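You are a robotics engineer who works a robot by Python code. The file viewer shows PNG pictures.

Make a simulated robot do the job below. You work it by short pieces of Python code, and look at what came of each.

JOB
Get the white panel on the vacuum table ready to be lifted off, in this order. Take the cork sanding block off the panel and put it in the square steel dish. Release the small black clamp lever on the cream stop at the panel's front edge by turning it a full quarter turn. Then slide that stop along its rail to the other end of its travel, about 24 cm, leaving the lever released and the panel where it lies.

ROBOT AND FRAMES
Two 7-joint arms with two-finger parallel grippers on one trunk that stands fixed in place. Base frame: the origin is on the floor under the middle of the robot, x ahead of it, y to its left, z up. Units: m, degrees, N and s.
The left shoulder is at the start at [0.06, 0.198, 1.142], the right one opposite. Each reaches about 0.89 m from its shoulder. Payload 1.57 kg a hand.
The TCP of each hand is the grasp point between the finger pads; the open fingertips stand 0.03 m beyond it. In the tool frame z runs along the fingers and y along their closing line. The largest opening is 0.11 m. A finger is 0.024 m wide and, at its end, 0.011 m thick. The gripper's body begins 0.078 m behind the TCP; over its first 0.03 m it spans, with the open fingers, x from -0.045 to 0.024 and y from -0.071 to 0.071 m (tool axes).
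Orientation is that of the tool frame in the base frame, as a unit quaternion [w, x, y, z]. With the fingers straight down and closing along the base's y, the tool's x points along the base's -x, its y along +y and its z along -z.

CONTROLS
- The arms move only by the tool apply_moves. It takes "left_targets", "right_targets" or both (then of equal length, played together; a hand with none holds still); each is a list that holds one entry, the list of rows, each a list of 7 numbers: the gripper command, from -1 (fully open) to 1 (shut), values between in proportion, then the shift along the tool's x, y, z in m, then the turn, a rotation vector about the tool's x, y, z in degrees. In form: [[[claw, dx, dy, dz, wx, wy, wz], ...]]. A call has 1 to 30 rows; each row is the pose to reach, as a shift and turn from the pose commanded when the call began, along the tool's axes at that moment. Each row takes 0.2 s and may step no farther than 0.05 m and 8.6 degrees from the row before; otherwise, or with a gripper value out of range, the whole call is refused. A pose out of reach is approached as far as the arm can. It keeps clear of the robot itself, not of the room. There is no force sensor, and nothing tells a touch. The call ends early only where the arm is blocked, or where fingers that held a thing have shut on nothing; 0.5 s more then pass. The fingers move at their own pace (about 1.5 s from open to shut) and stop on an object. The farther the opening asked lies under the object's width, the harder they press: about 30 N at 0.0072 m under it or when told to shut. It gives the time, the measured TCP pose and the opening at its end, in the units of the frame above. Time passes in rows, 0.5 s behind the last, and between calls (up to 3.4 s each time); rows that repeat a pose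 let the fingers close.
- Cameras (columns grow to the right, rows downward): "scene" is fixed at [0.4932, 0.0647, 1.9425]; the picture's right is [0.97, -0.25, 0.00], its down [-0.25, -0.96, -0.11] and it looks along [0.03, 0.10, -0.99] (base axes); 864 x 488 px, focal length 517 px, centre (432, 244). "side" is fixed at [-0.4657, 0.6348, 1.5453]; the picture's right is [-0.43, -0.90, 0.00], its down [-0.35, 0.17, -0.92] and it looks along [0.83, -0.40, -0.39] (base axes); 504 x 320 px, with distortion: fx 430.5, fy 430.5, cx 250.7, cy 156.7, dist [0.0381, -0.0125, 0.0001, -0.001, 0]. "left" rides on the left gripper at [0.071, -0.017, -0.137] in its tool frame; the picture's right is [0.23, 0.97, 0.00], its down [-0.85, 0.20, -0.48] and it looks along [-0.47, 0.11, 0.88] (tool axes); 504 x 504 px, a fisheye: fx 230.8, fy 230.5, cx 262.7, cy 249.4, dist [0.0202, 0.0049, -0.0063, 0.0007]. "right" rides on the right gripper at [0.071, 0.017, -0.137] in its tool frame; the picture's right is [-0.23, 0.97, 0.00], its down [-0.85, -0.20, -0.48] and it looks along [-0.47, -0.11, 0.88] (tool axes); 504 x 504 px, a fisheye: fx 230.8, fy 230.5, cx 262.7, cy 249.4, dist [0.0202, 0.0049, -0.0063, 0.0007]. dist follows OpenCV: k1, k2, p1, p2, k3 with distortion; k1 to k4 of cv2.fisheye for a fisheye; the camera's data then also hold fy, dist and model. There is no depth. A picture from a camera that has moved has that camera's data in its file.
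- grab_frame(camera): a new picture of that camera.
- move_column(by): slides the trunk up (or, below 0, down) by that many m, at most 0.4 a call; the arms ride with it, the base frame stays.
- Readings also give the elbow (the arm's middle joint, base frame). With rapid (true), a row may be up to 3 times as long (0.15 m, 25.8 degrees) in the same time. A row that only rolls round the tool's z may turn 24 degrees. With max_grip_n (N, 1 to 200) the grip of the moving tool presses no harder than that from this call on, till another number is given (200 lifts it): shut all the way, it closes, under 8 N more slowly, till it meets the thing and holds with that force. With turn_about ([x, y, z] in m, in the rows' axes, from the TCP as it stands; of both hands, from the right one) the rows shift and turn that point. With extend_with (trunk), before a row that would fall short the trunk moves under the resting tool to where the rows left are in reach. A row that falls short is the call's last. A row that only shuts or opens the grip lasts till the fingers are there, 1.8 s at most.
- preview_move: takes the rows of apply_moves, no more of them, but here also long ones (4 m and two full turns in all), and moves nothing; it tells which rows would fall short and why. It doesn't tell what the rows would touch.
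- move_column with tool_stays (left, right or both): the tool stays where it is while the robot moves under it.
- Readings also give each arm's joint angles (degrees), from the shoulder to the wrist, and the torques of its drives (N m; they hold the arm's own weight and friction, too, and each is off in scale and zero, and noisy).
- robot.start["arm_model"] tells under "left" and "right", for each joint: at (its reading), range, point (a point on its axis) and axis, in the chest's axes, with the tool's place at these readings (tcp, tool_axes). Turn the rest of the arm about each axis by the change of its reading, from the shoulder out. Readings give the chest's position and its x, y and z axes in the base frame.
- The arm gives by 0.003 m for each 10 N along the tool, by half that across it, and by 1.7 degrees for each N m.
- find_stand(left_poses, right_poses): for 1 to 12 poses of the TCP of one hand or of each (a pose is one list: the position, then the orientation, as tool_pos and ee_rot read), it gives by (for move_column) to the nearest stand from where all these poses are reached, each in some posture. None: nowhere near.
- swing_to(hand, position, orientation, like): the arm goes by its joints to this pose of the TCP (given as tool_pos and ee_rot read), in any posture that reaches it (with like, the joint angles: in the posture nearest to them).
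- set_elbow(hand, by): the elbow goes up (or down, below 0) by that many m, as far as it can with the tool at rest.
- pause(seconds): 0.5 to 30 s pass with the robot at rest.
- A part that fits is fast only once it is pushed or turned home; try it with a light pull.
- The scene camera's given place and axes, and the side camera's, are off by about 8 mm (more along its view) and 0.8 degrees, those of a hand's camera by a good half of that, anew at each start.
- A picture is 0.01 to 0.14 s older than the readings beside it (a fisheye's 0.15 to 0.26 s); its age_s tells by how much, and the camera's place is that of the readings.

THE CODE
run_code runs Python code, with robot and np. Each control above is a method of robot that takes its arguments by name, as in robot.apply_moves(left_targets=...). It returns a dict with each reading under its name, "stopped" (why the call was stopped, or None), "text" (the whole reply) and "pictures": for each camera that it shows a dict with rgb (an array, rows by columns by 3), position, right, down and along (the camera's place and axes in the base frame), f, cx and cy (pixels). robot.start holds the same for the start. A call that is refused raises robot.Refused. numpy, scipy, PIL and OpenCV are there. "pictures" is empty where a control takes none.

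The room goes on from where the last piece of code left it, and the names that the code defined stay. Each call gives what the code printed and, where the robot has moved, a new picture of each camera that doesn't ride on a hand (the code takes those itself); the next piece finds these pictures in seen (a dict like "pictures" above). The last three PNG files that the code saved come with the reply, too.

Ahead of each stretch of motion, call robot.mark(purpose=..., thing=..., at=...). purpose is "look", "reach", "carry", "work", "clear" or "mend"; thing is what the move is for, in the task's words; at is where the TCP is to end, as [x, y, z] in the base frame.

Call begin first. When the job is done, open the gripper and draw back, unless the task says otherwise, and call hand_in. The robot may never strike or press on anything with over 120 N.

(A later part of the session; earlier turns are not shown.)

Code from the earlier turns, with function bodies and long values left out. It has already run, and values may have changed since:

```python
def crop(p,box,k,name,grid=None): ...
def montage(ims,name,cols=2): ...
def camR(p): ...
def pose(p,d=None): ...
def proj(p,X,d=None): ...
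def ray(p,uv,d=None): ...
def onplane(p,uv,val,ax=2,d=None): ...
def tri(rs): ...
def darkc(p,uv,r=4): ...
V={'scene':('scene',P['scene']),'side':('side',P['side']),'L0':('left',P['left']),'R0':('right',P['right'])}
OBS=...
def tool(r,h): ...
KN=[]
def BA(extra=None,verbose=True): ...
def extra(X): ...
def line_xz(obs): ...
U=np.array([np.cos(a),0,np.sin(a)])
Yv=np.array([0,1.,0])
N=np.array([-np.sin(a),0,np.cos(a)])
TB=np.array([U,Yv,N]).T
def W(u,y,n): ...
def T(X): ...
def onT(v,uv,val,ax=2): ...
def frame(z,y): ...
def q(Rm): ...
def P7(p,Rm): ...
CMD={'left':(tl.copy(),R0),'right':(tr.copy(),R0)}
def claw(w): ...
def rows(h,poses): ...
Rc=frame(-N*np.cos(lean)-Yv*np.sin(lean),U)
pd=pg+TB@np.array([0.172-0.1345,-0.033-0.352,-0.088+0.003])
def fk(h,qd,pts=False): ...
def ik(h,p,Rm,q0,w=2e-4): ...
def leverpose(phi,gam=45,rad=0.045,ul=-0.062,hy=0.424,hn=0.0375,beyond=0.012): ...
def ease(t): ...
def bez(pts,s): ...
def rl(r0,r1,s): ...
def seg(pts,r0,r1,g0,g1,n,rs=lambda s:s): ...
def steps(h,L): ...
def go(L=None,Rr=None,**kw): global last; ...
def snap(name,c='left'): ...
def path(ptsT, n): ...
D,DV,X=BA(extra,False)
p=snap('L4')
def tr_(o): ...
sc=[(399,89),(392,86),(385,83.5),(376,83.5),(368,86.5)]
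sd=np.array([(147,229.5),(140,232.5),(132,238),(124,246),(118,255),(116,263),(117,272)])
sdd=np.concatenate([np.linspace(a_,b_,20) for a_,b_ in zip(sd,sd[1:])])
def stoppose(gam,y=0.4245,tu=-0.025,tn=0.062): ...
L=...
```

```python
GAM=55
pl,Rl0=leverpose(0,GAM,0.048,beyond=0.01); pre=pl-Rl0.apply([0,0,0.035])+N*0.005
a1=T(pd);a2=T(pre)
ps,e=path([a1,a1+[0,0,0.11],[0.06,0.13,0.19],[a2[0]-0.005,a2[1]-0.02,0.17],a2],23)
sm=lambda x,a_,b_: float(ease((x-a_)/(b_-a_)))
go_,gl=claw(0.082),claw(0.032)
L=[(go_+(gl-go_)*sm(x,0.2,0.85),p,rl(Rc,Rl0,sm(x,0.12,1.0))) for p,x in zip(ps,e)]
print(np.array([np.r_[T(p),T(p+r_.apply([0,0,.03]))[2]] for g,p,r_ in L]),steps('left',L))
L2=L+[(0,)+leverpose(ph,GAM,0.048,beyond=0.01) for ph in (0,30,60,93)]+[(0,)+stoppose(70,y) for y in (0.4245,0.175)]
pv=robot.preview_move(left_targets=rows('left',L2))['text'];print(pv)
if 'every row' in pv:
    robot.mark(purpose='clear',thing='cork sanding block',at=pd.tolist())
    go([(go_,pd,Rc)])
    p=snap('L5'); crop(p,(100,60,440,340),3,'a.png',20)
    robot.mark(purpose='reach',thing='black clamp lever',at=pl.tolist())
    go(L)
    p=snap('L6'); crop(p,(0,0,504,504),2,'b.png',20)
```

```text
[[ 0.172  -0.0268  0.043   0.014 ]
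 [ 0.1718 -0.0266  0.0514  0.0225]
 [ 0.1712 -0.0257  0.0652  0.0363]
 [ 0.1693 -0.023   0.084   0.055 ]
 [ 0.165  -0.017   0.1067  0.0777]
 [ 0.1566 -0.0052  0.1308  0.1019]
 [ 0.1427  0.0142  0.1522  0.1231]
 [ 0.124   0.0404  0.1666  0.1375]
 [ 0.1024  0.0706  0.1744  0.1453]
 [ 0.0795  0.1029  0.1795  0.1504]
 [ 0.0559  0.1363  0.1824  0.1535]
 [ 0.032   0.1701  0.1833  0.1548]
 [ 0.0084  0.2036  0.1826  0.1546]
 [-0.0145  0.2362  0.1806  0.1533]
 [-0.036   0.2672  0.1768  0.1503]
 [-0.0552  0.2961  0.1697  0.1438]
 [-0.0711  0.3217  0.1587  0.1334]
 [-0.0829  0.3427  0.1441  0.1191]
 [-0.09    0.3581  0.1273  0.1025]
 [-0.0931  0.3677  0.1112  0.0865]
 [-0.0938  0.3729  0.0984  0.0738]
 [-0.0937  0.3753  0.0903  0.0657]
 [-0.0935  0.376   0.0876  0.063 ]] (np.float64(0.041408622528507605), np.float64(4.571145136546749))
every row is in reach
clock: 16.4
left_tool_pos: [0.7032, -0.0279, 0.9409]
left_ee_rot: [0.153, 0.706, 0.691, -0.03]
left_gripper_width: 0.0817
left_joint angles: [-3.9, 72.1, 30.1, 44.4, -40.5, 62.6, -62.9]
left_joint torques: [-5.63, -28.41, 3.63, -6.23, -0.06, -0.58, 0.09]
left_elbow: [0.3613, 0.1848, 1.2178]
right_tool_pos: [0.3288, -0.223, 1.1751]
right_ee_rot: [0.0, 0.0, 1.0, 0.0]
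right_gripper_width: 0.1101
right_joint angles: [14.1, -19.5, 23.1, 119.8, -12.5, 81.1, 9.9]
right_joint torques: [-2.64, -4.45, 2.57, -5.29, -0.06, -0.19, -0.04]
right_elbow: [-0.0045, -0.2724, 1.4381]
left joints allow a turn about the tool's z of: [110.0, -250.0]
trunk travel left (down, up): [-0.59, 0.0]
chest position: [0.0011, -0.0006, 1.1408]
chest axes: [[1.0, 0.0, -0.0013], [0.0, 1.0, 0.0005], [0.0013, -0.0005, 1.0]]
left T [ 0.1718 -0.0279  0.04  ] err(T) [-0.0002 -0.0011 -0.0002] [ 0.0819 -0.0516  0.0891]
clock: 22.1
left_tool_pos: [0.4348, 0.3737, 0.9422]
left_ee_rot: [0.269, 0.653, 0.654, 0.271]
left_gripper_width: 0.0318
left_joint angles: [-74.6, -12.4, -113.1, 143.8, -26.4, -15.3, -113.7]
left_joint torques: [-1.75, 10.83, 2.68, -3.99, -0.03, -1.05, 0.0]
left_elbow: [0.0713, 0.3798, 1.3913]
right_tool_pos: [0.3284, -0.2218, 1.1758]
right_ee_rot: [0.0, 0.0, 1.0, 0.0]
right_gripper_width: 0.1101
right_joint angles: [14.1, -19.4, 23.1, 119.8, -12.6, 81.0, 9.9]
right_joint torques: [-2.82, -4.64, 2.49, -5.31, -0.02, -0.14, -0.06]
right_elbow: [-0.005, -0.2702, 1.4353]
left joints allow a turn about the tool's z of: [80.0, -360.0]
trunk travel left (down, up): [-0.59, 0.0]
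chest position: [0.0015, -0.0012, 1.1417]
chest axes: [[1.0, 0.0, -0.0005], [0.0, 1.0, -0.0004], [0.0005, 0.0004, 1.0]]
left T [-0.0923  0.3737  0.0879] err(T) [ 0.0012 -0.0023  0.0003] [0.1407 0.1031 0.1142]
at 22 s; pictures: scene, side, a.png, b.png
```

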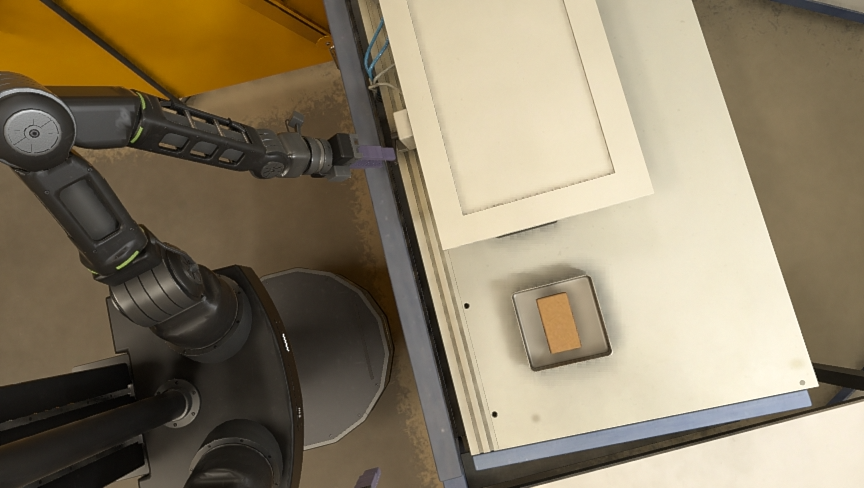

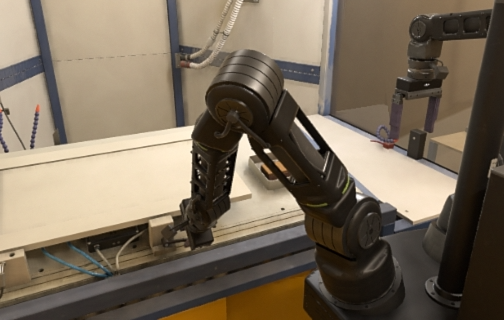

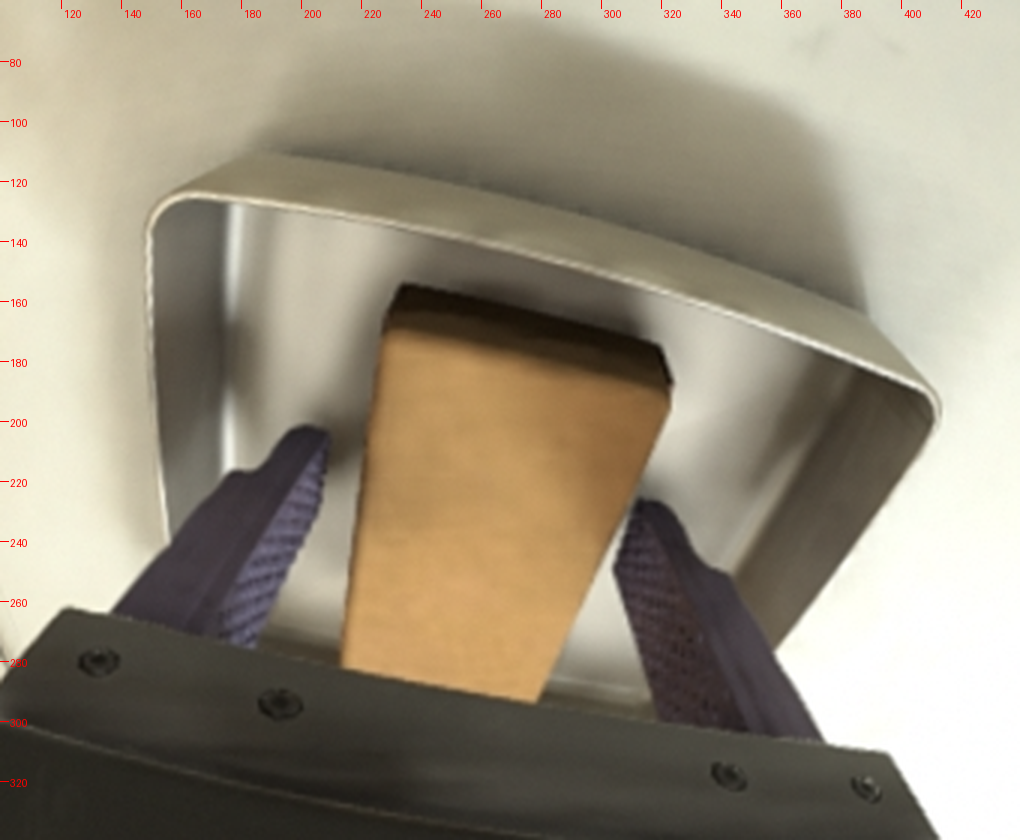

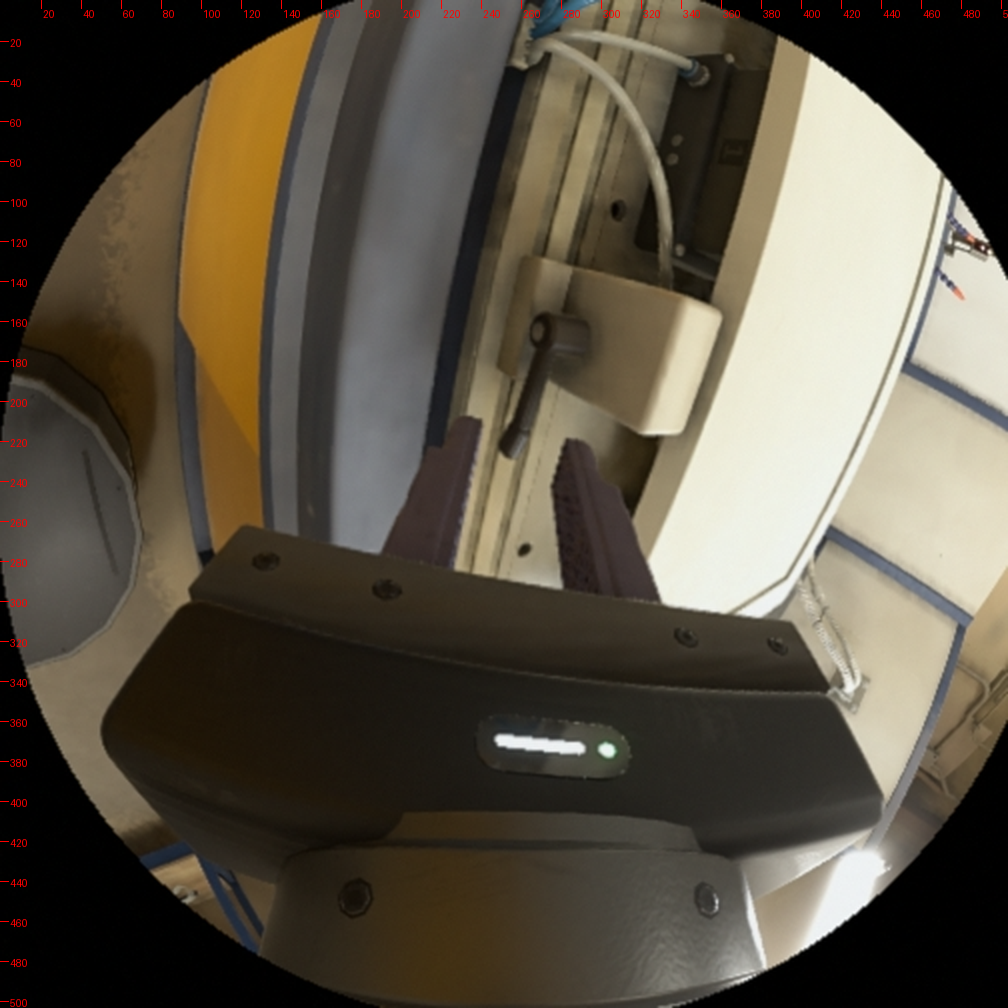

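```python
p=V['L6'][1]
for k in ['screw','tip','sFL','sFR','sBL','sBR','h2','h3']: print(k,proj(p,X[k],D['left']))
def bright(p,g=0.65): return dict(p,rgb=(255*(p['rgb']/255.)**g).astype(np.uint8))
def avg(name,c,n=6):
    ps=[robot.grab_frame(camera=c)['pictures'][c] for i in range(n)]
    p=dict(ps[-1],rgb=np.mean([x['rgb'] for x in ps],0).round().astype(np.uint8)); V[name]=(c,p); DV[name]=D[c]; return p
p=avg('L6','left')
crop(bright(p),(230,115,370,245),10,'a.png',10)
p2=avg('R6','right'); print(proj(p2,X['screw'],D['right']))
crop(bright(p2),(400,150,504,250),10,'b.png',10)
crop(bright(avg('S6','scene')),(350,100,430,180),12,'c.png',10)
```

```text
screw [265.6257 164.6797]
tip [248.1153 225.8752]
sFL [337.3837 146.1043]
sFR [315.2074 215.6905]
sBL [354.7231 151.5121]
sBR [333.8821 213.8424]
h2 [259.0321 273.5749]
h3 [305.4806 103.2521]
[507.001  198.8197]
at 22 s; pictures: a.png, b.png, c.png
```

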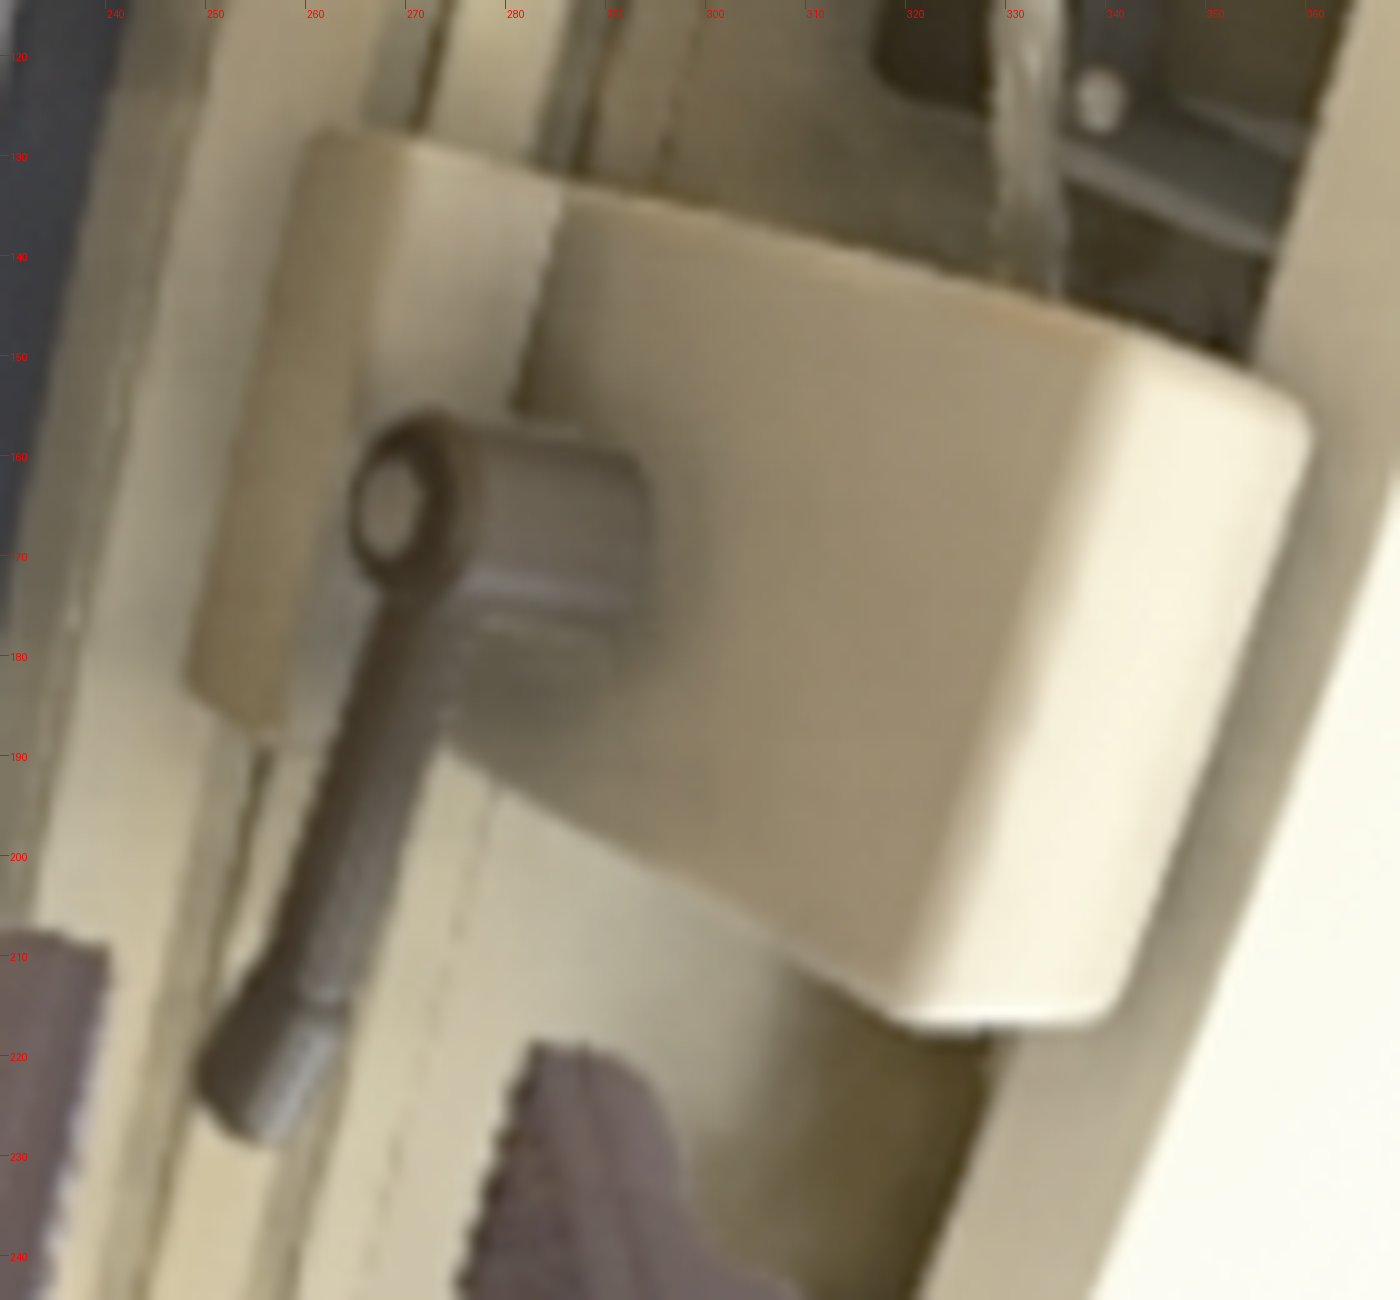

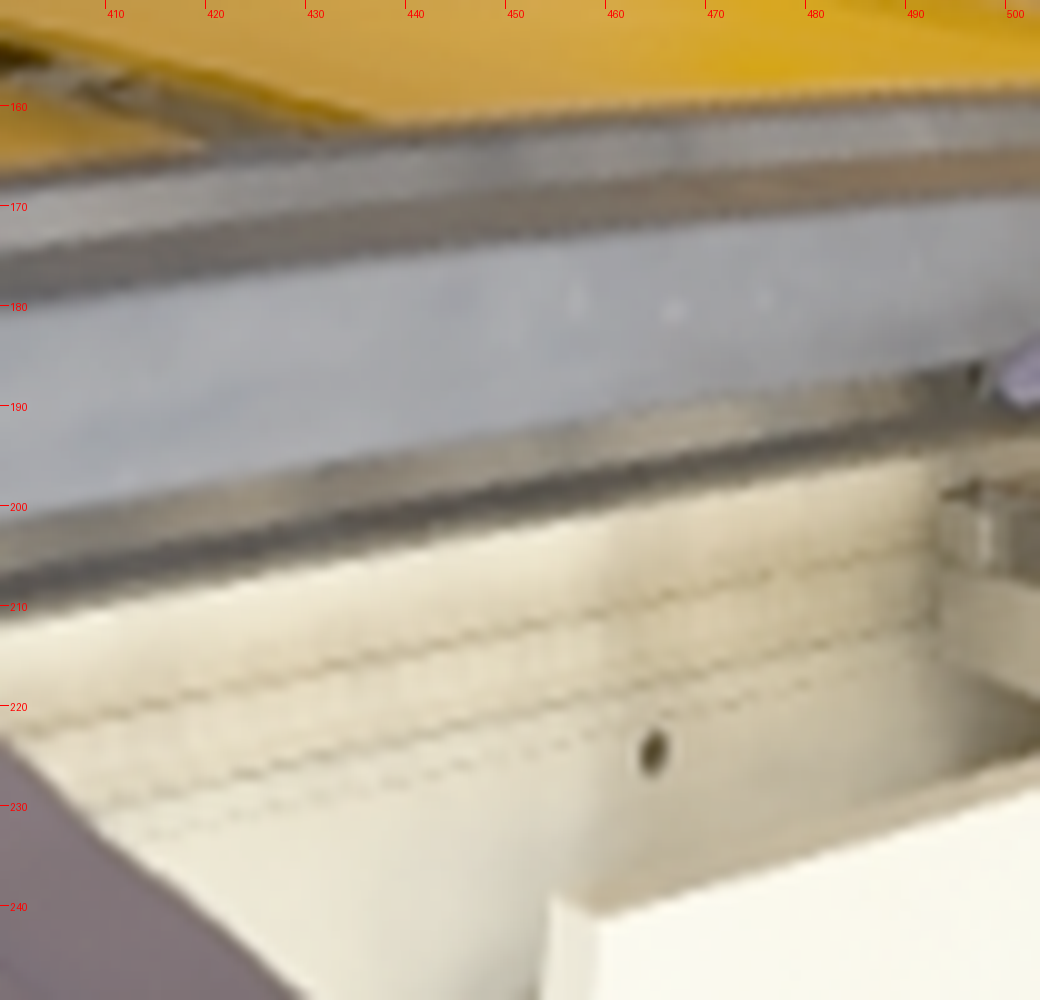

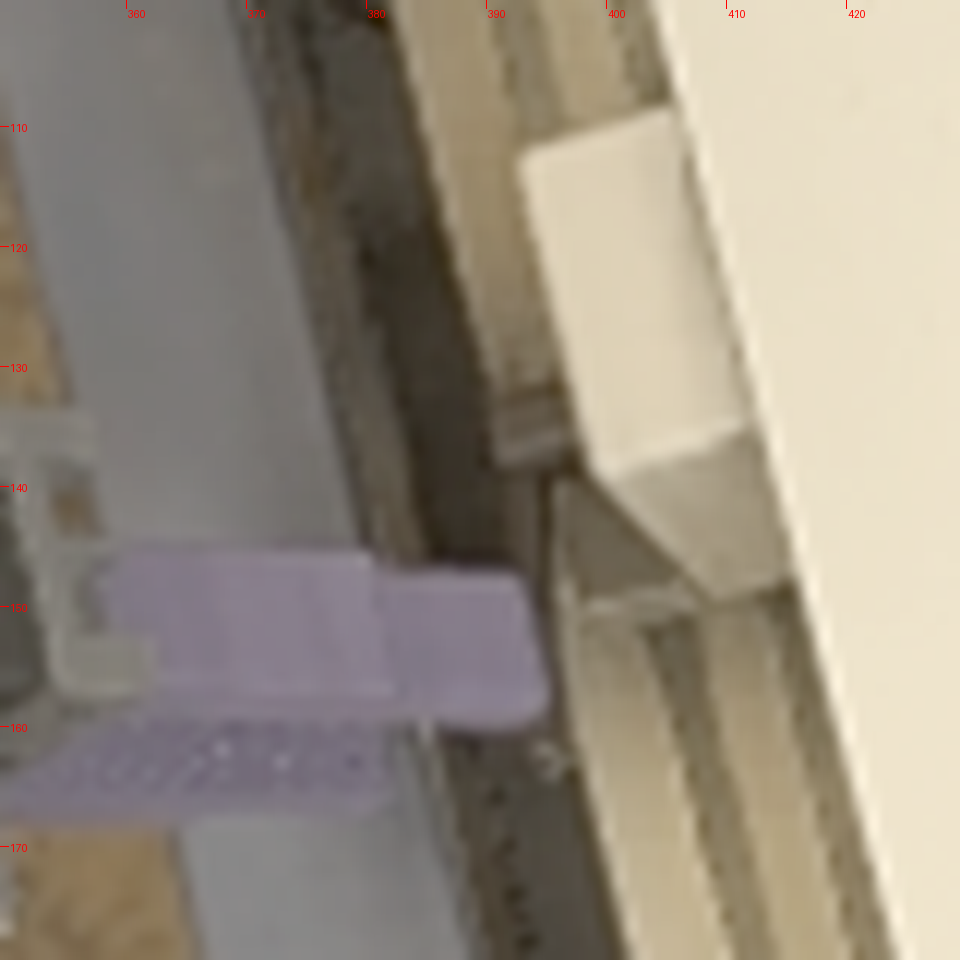

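```python
p=V['L6'][1]
for k,uv in {'screw':(268,165.3),'tip':(252.7,225.8),'sFL':(341.5,146.5),'sFR':(319.5,217.5),'sBL':(362,155),'sBR':(340,217),'h2':darkc(p,(261.5,274),6),'h3':darkc(p,(308.5,104.5),8)}.items(): OBS[k]['L6']=uv
OBS['sBL'].pop('L0');OBS['sBR'].pop('L0')
OBS['h2']['R6']=darkc(V['R6'][1],(464.8,224.6)); OBS['pFR']['R6']=(459.5,241.5)
t6,R6=tool(last,'left'); w=last['left_gripper_width']/2
for (x,y),uv in [((.012,-w),(240.5,209.3)),((.012,w),(282.8,218.7))]:
    Xk=t6+R6.apply([x,y,.03]); print(proj(p,Xk,D['left']),uv); KN.append(('L6',Xk,uv,1.0))
Xk=t6+R6.apply([0,w+0.011,.028]); print('scene finger',proj(V['scene'][1],Xk,D['scene']))
D,DV,X=BA(extra,False)
print(D['left'],DV['L6']-D['left'])
for k in ['h2','h3','sFL','sFR','sBL','sBR','screw','tip','pFR']: print(k,T(X[k]),{v:np.round(proj(V[v][1],X[k],DV[v])-uv,1).tolist() for v,uv in OBS[k].items()})
print([(v,np.round(proj(V[v][1],Xk,DV[v])-uv,1).tolist()) for v,Xk,uv,s in KN])
hn=T(X['screw'])[2]
for uv in [(271.5,176),(267.5,190),(261,212),(256.5,219),(252.7,225.8),(263.3,190),(273,192)]: print(uv,onT('L6',uv,hn))
print('cam in tool',R6.inv().apply(p['position']-t6))
```

```text
[239.4561 212.5073] (240.5, 209.3)
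[278.9831 220.909 ] (282.8, 218.7)
scene finger [394.0206 153.1904]
[ 0.0024  0.0008 -0.0008 -0.0043  0.0016  0.0025] [-0.0007  0.0002  0.0003 -0.     -0.0007 -0.0002]
h2 [-0.0001  0.2674  0.0022] {'side': [-0.1, -0.0], 'L0': [0.1, 0.2], 'L6': [-0.1, 0.1], 'R6': [-0.0, 0.0]}
h3 [0.     0.4904 0.0022] {'side': [0.9, 0.5], 'L0': [-0.3, 0.5], 'L6': [0.1, -0.3]}
sFL [-0.0359  0.4524  0.0866] {'side': [-0.9, -0.0], 'L0': [0.1, 0.2], 'R0': [-0.3, -0.1], 'scene': [-0.7, -0.1], 'L1': [-0.1, 0.3], 'L2': [0.2, -0.1], 'L6': [-0.0, 0.2]}
sFR [-0.0357  0.3936  0.0871] {'side': [0.5, -0.4], 'L0': [-0.3, 0.2], 'R0': [-0.2, -0.0], 'scene': [0.1, 0.1], 'L1': [0.5, -0.5], 'L2': [-0.6, 0.5], 'L6': [-0.1, -0.5]}
sBL [-0.0085  0.4521  0.0892] {'side': [-0.2, -0.7], 'R0': [-0.2, 0.1], 'scene': [-0.3, -0.2], 'L6': [-0.2, -0.0]}
sBR [-0.0077  0.3941  0.0884] {'side': [0.3, -0.3], 'R0': [0.2, -0.3], 'scene': [0.3, 0.1], 'L6': [0.0, -0.1]}
screw [-0.0615  0.4207  0.0392] {'side': [0.2, 0.3], 'L0': [0.1, -0.0], 'R0': [-0.5, -0.4], 'L6': [0.4, -0.0]}
tip [-0.0639  0.3638  0.04  ] {'side': [-0.2, -0.2], 'L0': [0.3, -0.4], 'R0': [0.6, 0.5], 'scene': [0.5, -0.1], 'L6': [-0.4, 0.3]}
pFR [-0.0048  0.1578  0.0949] {'scene': [0.2, -0.0], 'side': [0.3, -0.1], 'R0': [0.3, -0.1], 'R6': [-0.1, -0.0]}
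[('L0', [0.3, -1.9]), ('L0', [1.1, -0.2]), ('L0', [1.1, -0.8]), ('L0', [-0.0, 0.1]), ('R0', [-0.6, -1.3]), ('R0', [0.6, 0.1]), ('R0', [-0.8, -0.3]), ('R0', [-0.2, 1.6]), ('side', [-0.5, -0.2]), ('side', [-0.3, 0.1]), ('side', [0.2, 0.3]), ('side', [0.3, 0.3]), ('scene', [-0.8, -0.1]), ('L0', [-0.8, 0.3]), ('L0', [0.2, -0.9]), ('L6', [1.4, 0.9]), ('L6', [-1.2, 0.1])]
(271.5, 176) [-0.0553  0.4117  0.0392]
(267.5, 190) [-0.0559  0.3986  0.0392]
(261, 212) [-0.0571  0.3773  0.0392]
(256.5, 219) [-0.0603  0.3704  0.0392]
(252.7, 225.8) [-0.0628  0.3636  0.0392]
(263.3, 190) [-0.0605  0.3984  0.0392]
(273, 192) [-0.0491  0.397   0.0392]
cam in tool [ 0.0727 -0.0153 -0.1383]
at 22 s; pictures: none, as the robot has not moved
```

```python
HY,HN=0.4218,0.039
def fingerpts(w):
    pts=[]
    for s in (1,-1):
        for z in np.linspace(-0.07,0.03,51):
            th=0.017 if z<0.004 else (0.011 if z<0.027 else 0.009)
            for x in np.linspace(-.012,.012,7):
                for y in (0,th/2,th): pts.append([x,s*(w/2+y),z])
    return np.array(pts)
def boxd(Pt,lo,hi):
    d=np.maximum(np.array(lo)-Pt,Pt-np.array(hi)); return (np.linalg.norm(np.maximum(d,0),axis=1)+np.minimum(d.max(1),0)).min()
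def clear(p,Rm,w):
    Pt=T(p+Rm.apply(fingerpts(w)))
    return np.array([boxd(Pt,[-.0365,.3935,0],[-.008,.4525,.088]),boxd(Pt,[-.058,.3935,0],[-.008,.4525,.018]),Pt[:,2].min()-0.002,boxd(Pt,[-.005,.15,.074],[.4,1,.095])])
def levpts(ph):
    ph=np.radians(ph); rr=-Yv*np.cos(ph)+N*np.sin(ph)
    return np.array([W(u_,HY,HN)+rr*r_ for u_,r_ in [(-.057,.045),(-.0635,.058)]])
for gam,rad,ul,b in [(55,.051,-.0605,.008),(52,.052,-.061,.008),(50,.052,-.061,.008)]:
    print(gam,rad,ul,b,'open',clear(*leverpose(0,gam,rad,ul,HY,HN,b),0.032)*1000)
    for ph in (0,15,30,45,60,75,90):
        p_,R_=leverpose(ph,gam,rad,ul,HY,HN,b); lp=R_.inv().apply(levpts(ph)-p_); w=abs(lp[0,1]-lp[1,1])+0.0095
        print(ph,(clear(p_,R_,w)*1000).round(1),(lp*1000).round(1).tolist())
    L=[(0,)+leverpose(ph,gam,rad,ul,HY,HN,b) for ph in (0,15,30,45,60,75,93)]+[(0,)+stoppose(70,y) for y in (0.423,0.36,0.3,0.24,0.175)]
    print(robot.preview_move(left_targets=rows('left',L))['text'])
```

```text
55 0.051 -0.0605 0.008 open [10.7    16.2373 16.1074 38.5472]
0 [12.3 15.2 21.  46.3] [[6.0, 2.9, 24.0], [-7.0, -2.5, 20.3]]
15 [10.1 24.4 33.3 39.3] [[5.4, 2.8, 25.3], [-6.5, -2.4, 18.8]]
30 [ 9.4 33.4 44.9 35.5] [[4.6, 2.7, 26.5], [-5.6, -2.3, 17.4]]
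45 [ 7.1 41.9 55.1 34.6] [[3.5, 2.5, 27.5], [-4.5, -2.1, 16.2]]
60 [ 3.4 49.4 63.4 34.9] [[2.2, 2.0, 28.3], [-3.2, -1.7, 15.3]]
75 [ 6.4 55.2 69.9 36.8] [[1.1, 1.2, 28.8], [-2.1, -1.0, 14.7]]
90 [ 9.9 59.1 74.6 41.1] [[0.6, -0.0, 28.9], [-1.6, 0.0, 14.5]]
every row is in reach
52 0.052 -0.061 0.008 open [11.7    16.5678 15.3044 38.7851]
0 [13.5 15.7 20.7 47.5] [[7.0, 3.2, 24.5], [-6.0, -2.0, 20.5]]
15 [11.3 24.6 33.1 39.8] [[6.3, 3.1, 25.9], [-5.6, -1.9, 19.2]]
30 [10.4 33.5 44.8 36.1] [[5.4, 3.0, 27.2], [-4.9, -1.9, 18.1]]
45 [ 8.  42.1 55.2 35.4] [[4.2, 2.7, 28.4], [-3.9, -1.7, 17.1]]
60 [ 4.6 49.6 63.8 35.8] [[2.8, 2.2, 29.2], [-2.9, -1.3, 16.4]]
75 [ 8.2 55.7 70.5 37.8] [[1.6, 1.3, 29.8], [-2.1, -0.8, 15.9]]
90 [10.9 59.8 75.3 41.6] [[1.2, -0.0, 30.0], [-1.7, 0.0, 15.7]]
every row is in reach
50 0.052 -0.061 0.008 open [11.7018 16.1317 14.802  38.7445]
0 [13.6 15.4 20.4 47.4] [[7.0, 3.1, 24.6], [-6.0, -1.9, 20.4]]
15 [11.4 24.1 32.8 39.9] [[6.3, 3.0, 26.0], [-5.6, -1.9, 19.2]]
30 [10.6 33.1 44.5 36.2] [[5.4, 2.9, 27.3], [-4.9, -1.8, 18.1]]
45 [ 8.2 41.6 54.9 35.7] [[4.2, 2.6, 28.4], [-4.0, -1.6, 17.1]]
60 [ 5.2 49.2 63.5 36.1] [[3.0, 2.0, 29.2], [-3.1, -1.3, 16.4]]
75 [ 8.8 55.4 70.3 38. ] [[1.9, 1.2, 29.8], [-2.3, -0.7, 16.0]]
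90 [11.2 59.6 75.2 41.7] [[1.4, -0.0, 29.9], [-1.9, 0.0, 15.8]]
every row is in reach
at 22 s; pictures: scene, side
```

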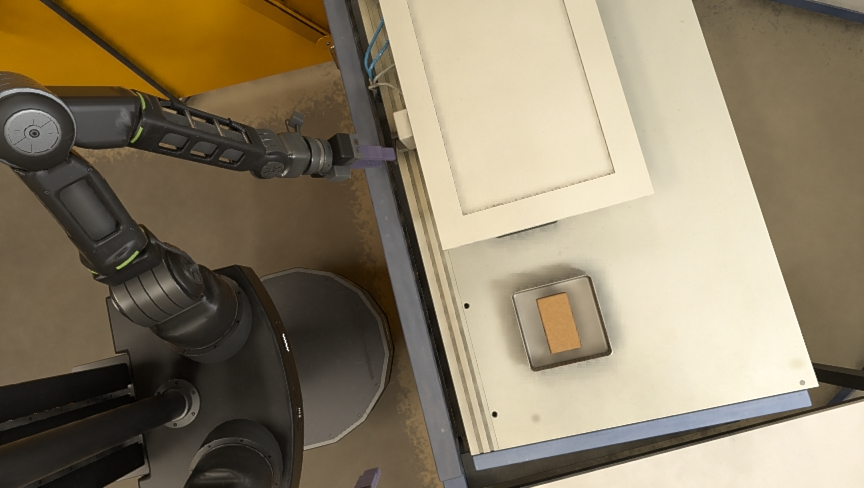

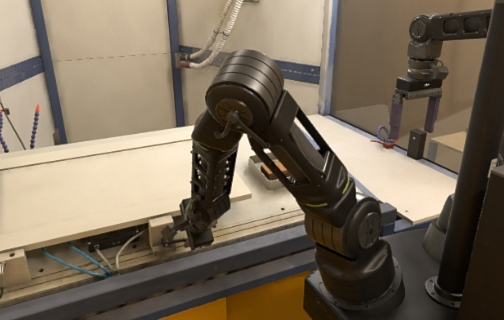

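```python
CMD['left']=(CMD['left'][0]+TB@np.array([0.0004,-0.001,0]),CMD['left'][1])
def LP(ph): return leverpose(ph,52,0.051,-0.0605,HY,HN,0.010-0.002*min(ph/40,1))
p_,R_=LP(0)
L=seg([CMD['left'][0],p_],CMD['left'][1],R_,gl,gl,6)+[(1,p_,R_)]
print([ (clear(p,r_,0.032)*1000).round(0).tolist() for g,p,r_ in L])
pv=robot.preview_move(left_targets=rows('left',L))['text'];print(pv)
if 'every row' in pv:
    robot.mark(purpose='reach',thing='black clamp lever',at=p_.tolist())
    go(L,max_grip_n=18)
    p=avg('L7','left'); crop(bright(p),(180,110,400,310),6,'a.png',10)
    for k in ['screw','sFL','sBL','h3']: print(k,proj(p,X[k],D['left']))
```

```text
[[19.0, 45.0, 44.0, 49.0], [16.0, 38.0, 38.0, 45.0], [12.0, 29.0, 30.0, 42.0], [10.0, 21.0, 22.0, 39.0], [10.0, 16.0, 16.0, 38.0], [11.0, 14.0, 14.0, 38.0], [11.0, 14.0, 14.0, 38.0]]
every row is in reach
clock: 24.8
left_tool_pos: [0.4589, 0.3711, 0.9146]
left_ee_rot: [0.287, 0.647, 0.645, 0.287]
left_gripper_width: 0.0176
left_joint angles: [-92.6, -22.2, -130.6, 140.7, -16.6, -22.4, -128.3]
left_joint torques: [-1.84, 15.74, 4.53, -4.6, -0.28, -1.42, 0.16]
left_elbow: [0.0933, 0.423, 1.3541]
right_tool_pos: [0.3283, -0.2219, 1.1757]
right_ee_rot: [0.0, 0.0, 1.0, 0.0]
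right_gripper_width: 0.1101
right_joint angles: [14.1, -19.4, 23.1, 119.8, -12.6, 81.0, 9.9]
right_joint torques: [-3.09, -4.32, 2.41, -5.63, -0.07, -0.12, -0.03]
right_elbow: [-0.005, -0.2702, 1.4353]
left joints allow a turn about the tool's z of: [60.0, -360.0]
trunk travel left (down, up): [-0.59, 0.0]
chest position: [0.0014, -0.0012, 1.1417]
chest axes: [[1.0, 0.0, -0.0005], [0.0, 1.0, -0.0004], [0.0005, 0.0004, 1.0]]
left T [-0.0734  0.3711  0.0565] err(T) [-0.0006  0.0003  0.0017] [ 0.0392  0.0915 -0.1573]
screw [273.5659 167.6919]
sFL [366.3264 146.3799]
sBL [385.4053 156.2987]
h3 [314.7589  95.4423]
at 25 s; pictures: scene, side, a.png
```

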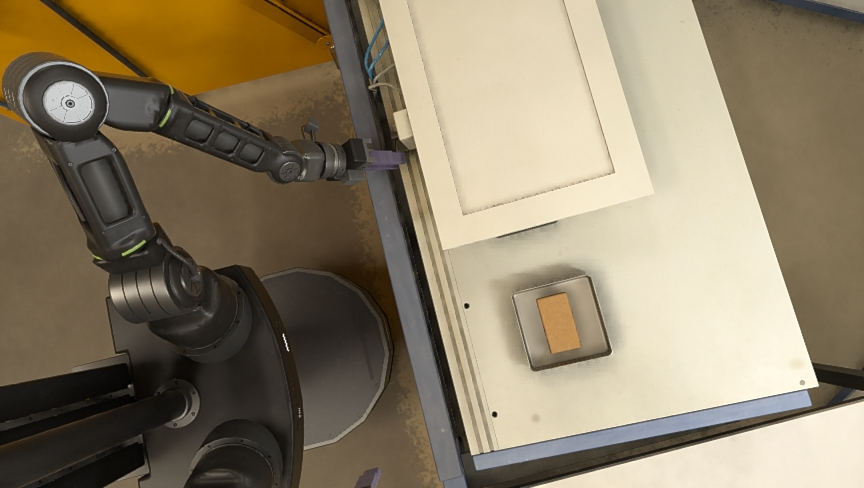

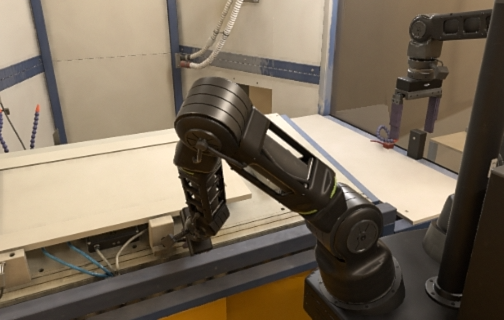

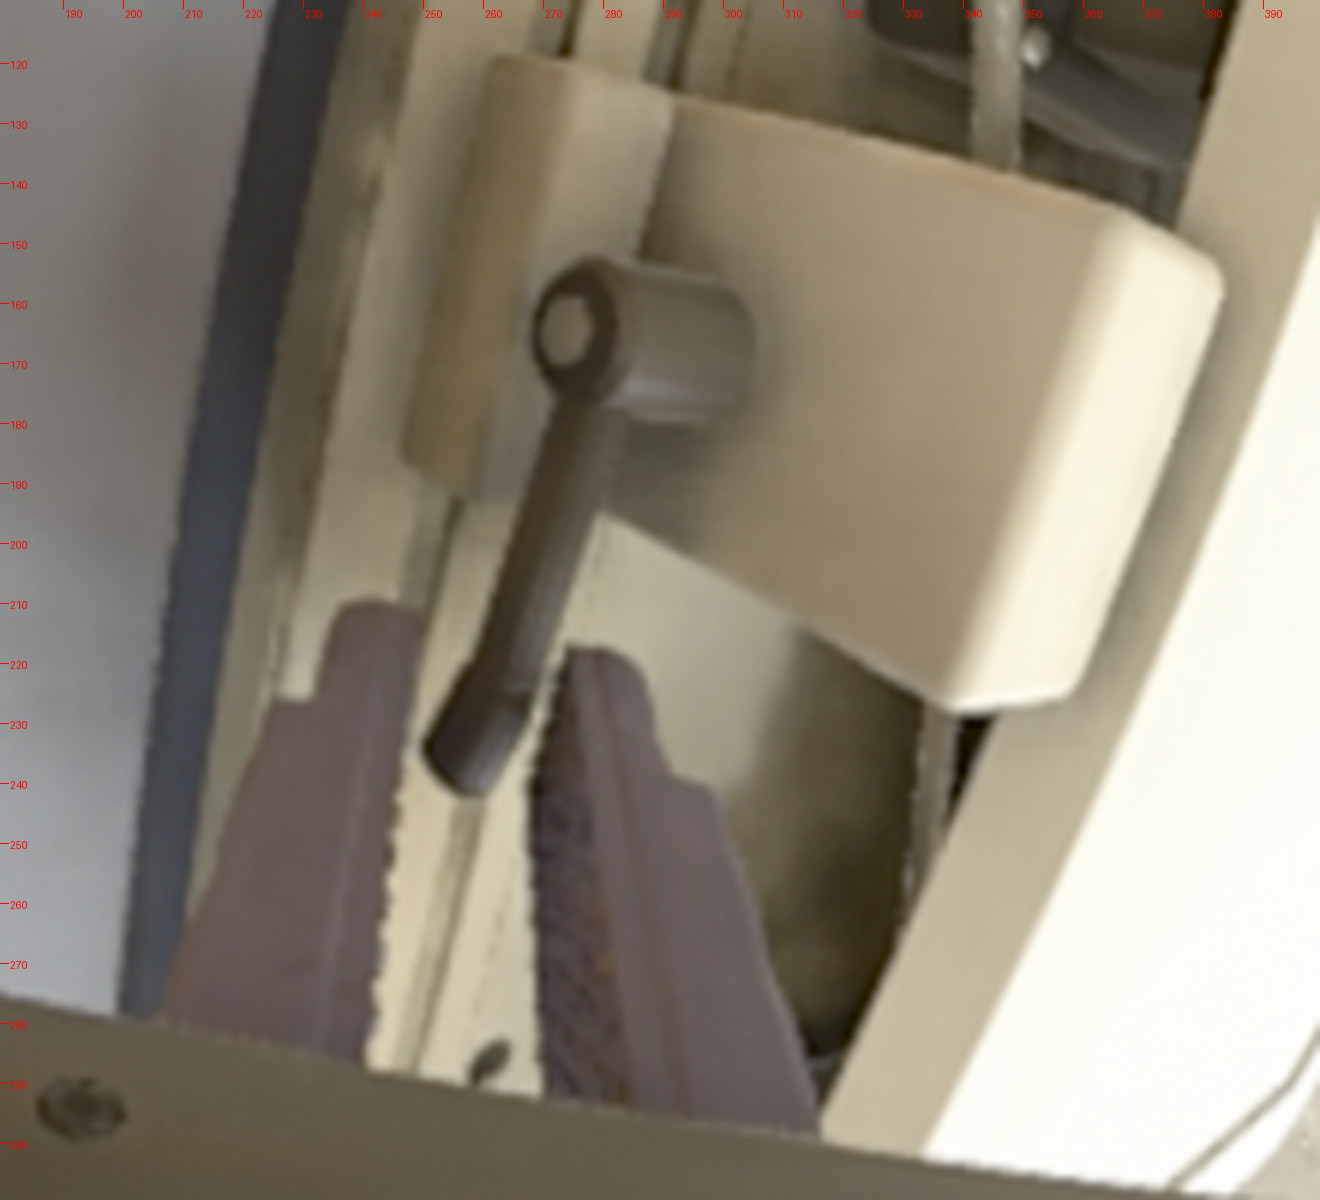

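```python
HY=0.423
def LP(ph): return leverpose(ph,52,0.0522,-0.0605,HY,HN,0.010-0.002*min(ph/40,1))
L=[(1,)+LP(35*ease((i+1)/8)) for i in range(8)]
print(steps('left',L))
robot.mark(purpose='work',thing='black clamp lever',at=LP(90)[0].tolist())
go(L)
p=avg('L8','left'); crop(bright(p),(180,110,400,310),6,'a.png',10)
for k in ['screw','sFL','sBL','h3']: print(k,proj(p,X[k],D['left']))
print(proj(p,levpts(35),D['left']))
```

```text
(np.float64(0.006357399491165349), np.float64(4.478624526415054))
clock: 26.7
left_tool_pos: [0.4524, 0.3795, 0.9418]
left_ee_rot: [0.336, 0.509, 0.761, 0.22]
left_gripper_width: 0.0189
left_joint angles: [-75.2, -19.9, -112.7, 141.1, -15.3, -15.3, -106.5]
left_joint torques: [-2.85, 12.26, 6.57, -9.34, -0.18, -3.38, 0.43]
left_elbow: [0.06, 0.4121, 1.3682]
right_tool_pos: [0.3285, -0.2215, 1.1758]
right_ee_rot: [0.0, 0.0, 1.0, 0.0]
right_gripper_width: 0.1101
right_joint angles: [14.1, -19.3, 23.1, 119.8, -12.6, 81.0, 9.9]
right_joint torques: [-3.07, -4.32, 2.51, -5.55, 0.03, -0.19, -0.01]
right_elbow: [-0.005, -0.2702, 1.4353]
left joints allow a turn about the tool's z of: [100.0, -360.0]
trunk travel left (down, up): [-0.59, 0.0]
chest position: [0.0016, -0.0008, 1.1417]
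chest axes: [[1.0, 0.0001, -0.0007], [-0.0001, 1.0, -0.0008], [0.0007, 0.0008, 1.0]]
left T [-0.0751  0.3795  0.0844] err(T) [-0.0012 -0.0007 -0.0017] [ 0.0966  0.6277 -0.8009]
screw [273.0947 170.0286]
sFL [353.7332 182.637 ]
sBL [366.0512 196.3601]
h3 [330.0825 124.3664]
[[267.1811 224.4036]
 [258.3166 239.698 ]]
at 27 s; pictures: scene, side, a.png
```

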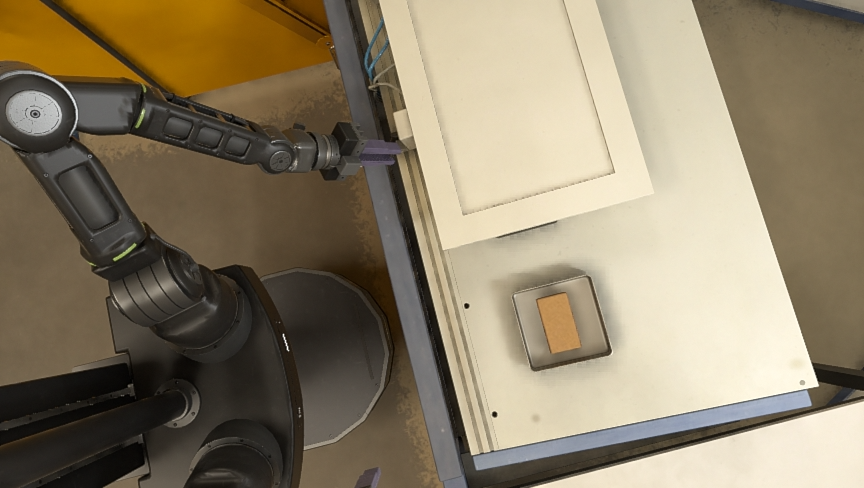

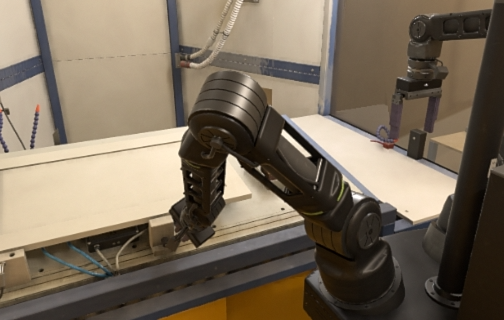

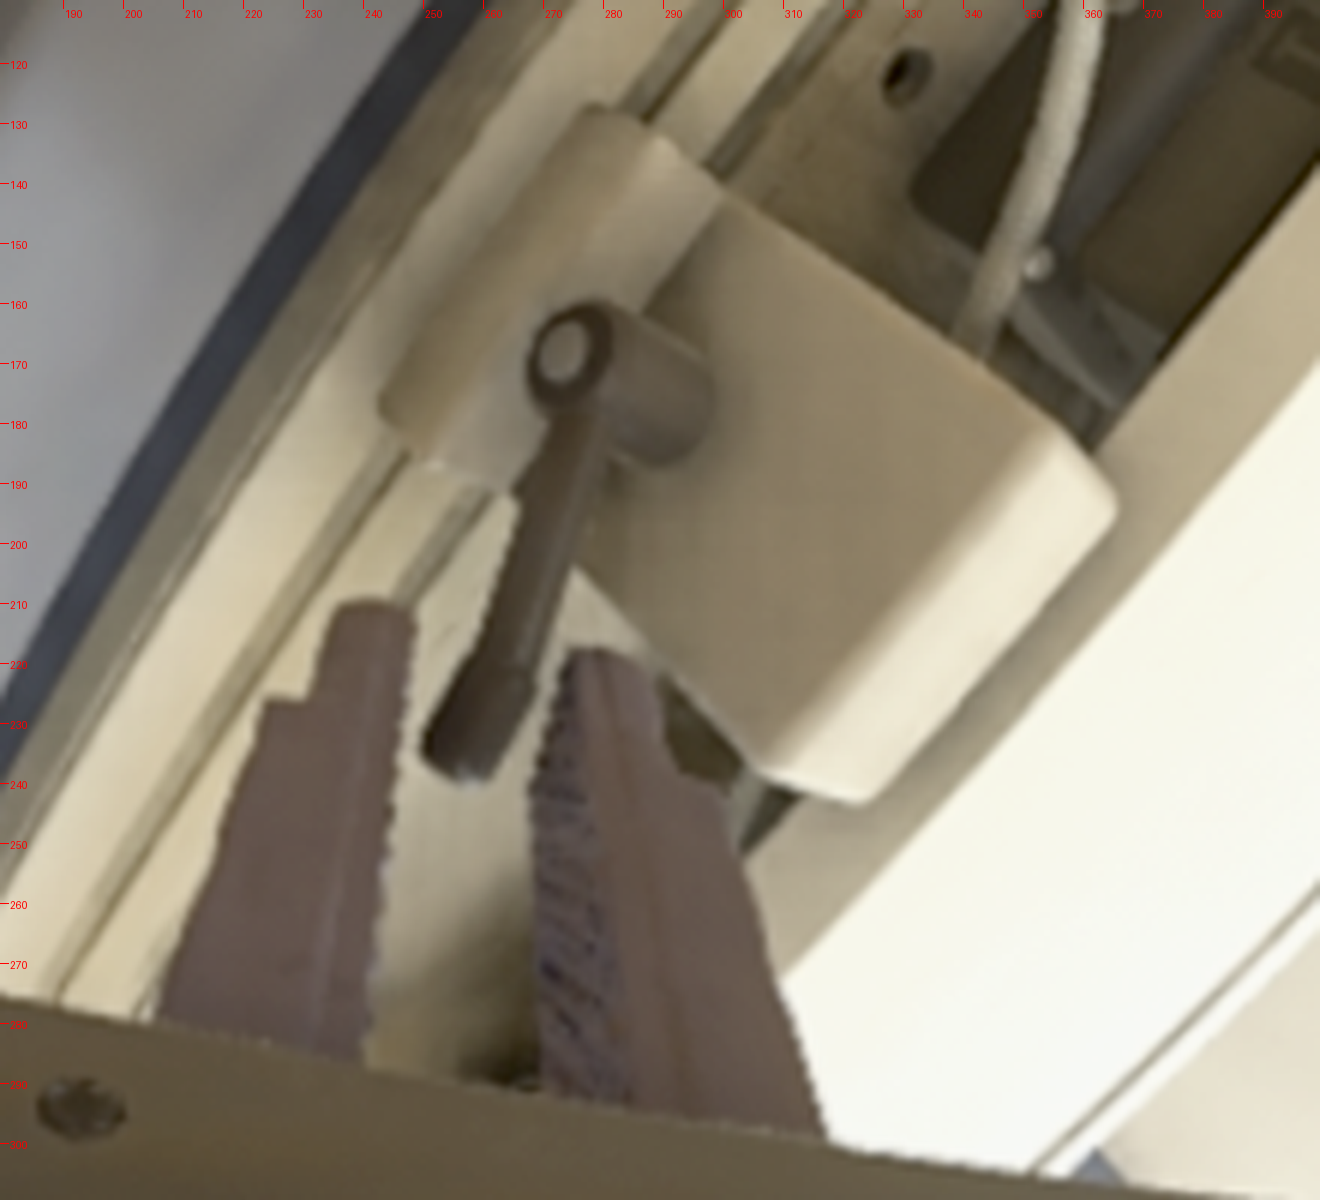

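```python
L=[(1,)+LP(35+57*ease((i+1)/14)) for i in range(14)]
print(steps('left',L))
pv=robot.preview_move(left_targets=rows('left',L))['text'];print(pv)
if 'every row' in pv:
    robot.mark(purpose='work',thing='black clamp lever',at=LP(92)[0].tolist())
    go(L)
    p=avg('L9','left'); crop(bright(p),(160,110,380,310),6,'a.png',10)
    for k in ['screw','sFL','sFR','h3','h2']: print(k,proj(p,X[k],D['left']))
    for ph in (80,85,90,95): print(ph,proj(p,levpts(ph),D['left']).tolist())
    crop(p,(0,0,504,504),2,'b.png',20)
```

```text
(np.float64(0.005774865654353401), np.float64(8.56061274989658))
every row is in reach
clock: 29.8
left_tool_pos: [0.4501, 0.4242, 0.9652]
left_ee_rot: [0.408, -0.023, 0.913, -0.008]
left_gripper_width: 0.0152
left_joint angles: [-57.8, -27.4, -96.6, 136.4, 11.8, -6.1, -70.0]
left_joint torques: [-0.72, 10.43, 4.7, -6.2, 0.64, -0.61, 0.63]
left_elbow: [0.0124, 0.4223, 1.3481]
right_tool_pos: [0.3283, -0.2217, 1.1757]
right_ee_rot: [0.0, 0.0, 1.0, 0.0]
right_gripper_width: 0.1101
right_joint angles: [14.1, -19.3, 23.1, 119.8, -12.6, 81.0, 10.0]
right_joint torques: [-2.88, -4.1, 2.55, -5.43, -0.03, -0.14, -0.05]
right_elbow: [-0.005, -0.2702, 1.4353]
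left joints allow a turn about the tool's z of: [190.0, -330.0]
trunk travel left (down, up): [-0.59, 0.0]
chest position: [0.0015, -0.0012, 1.1417]
chest axes: [[1.0, -0.0001, -0.0005], [0.0001, 1.0, -0.0005], [0.0005, 0.0005, 1.0]]
left T [-0.0733  0.4242  0.1079] err(T) [ 0.0008 -0.0006 -0.0006] [ 0.4753 -0.1509 -0.2205]
screw [264.6573 179.6687]
sFL [284.0013 247.6788]
sFR [218.8441 232.1841]
h3 [312.6293 204.3179]
h2 [138.5248 162.0681]
80 [[247.795960148384, 222.89398053553055], [242.93929775431505, 232.71248941733785]]
85 [[252.43572864410817, 224.64623730179613], [249.330739196372, 235.1171679337239]]
90 [[257.18306636344875, 226.0447138069744], [255.87032864546637, 237.01743810595204]]
95 [[261.9850830002727, 227.07574021786442], [262.47494253245685, 238.39305074453128]]
at 30 s; pictures: scene, side, a.png, b.png
```

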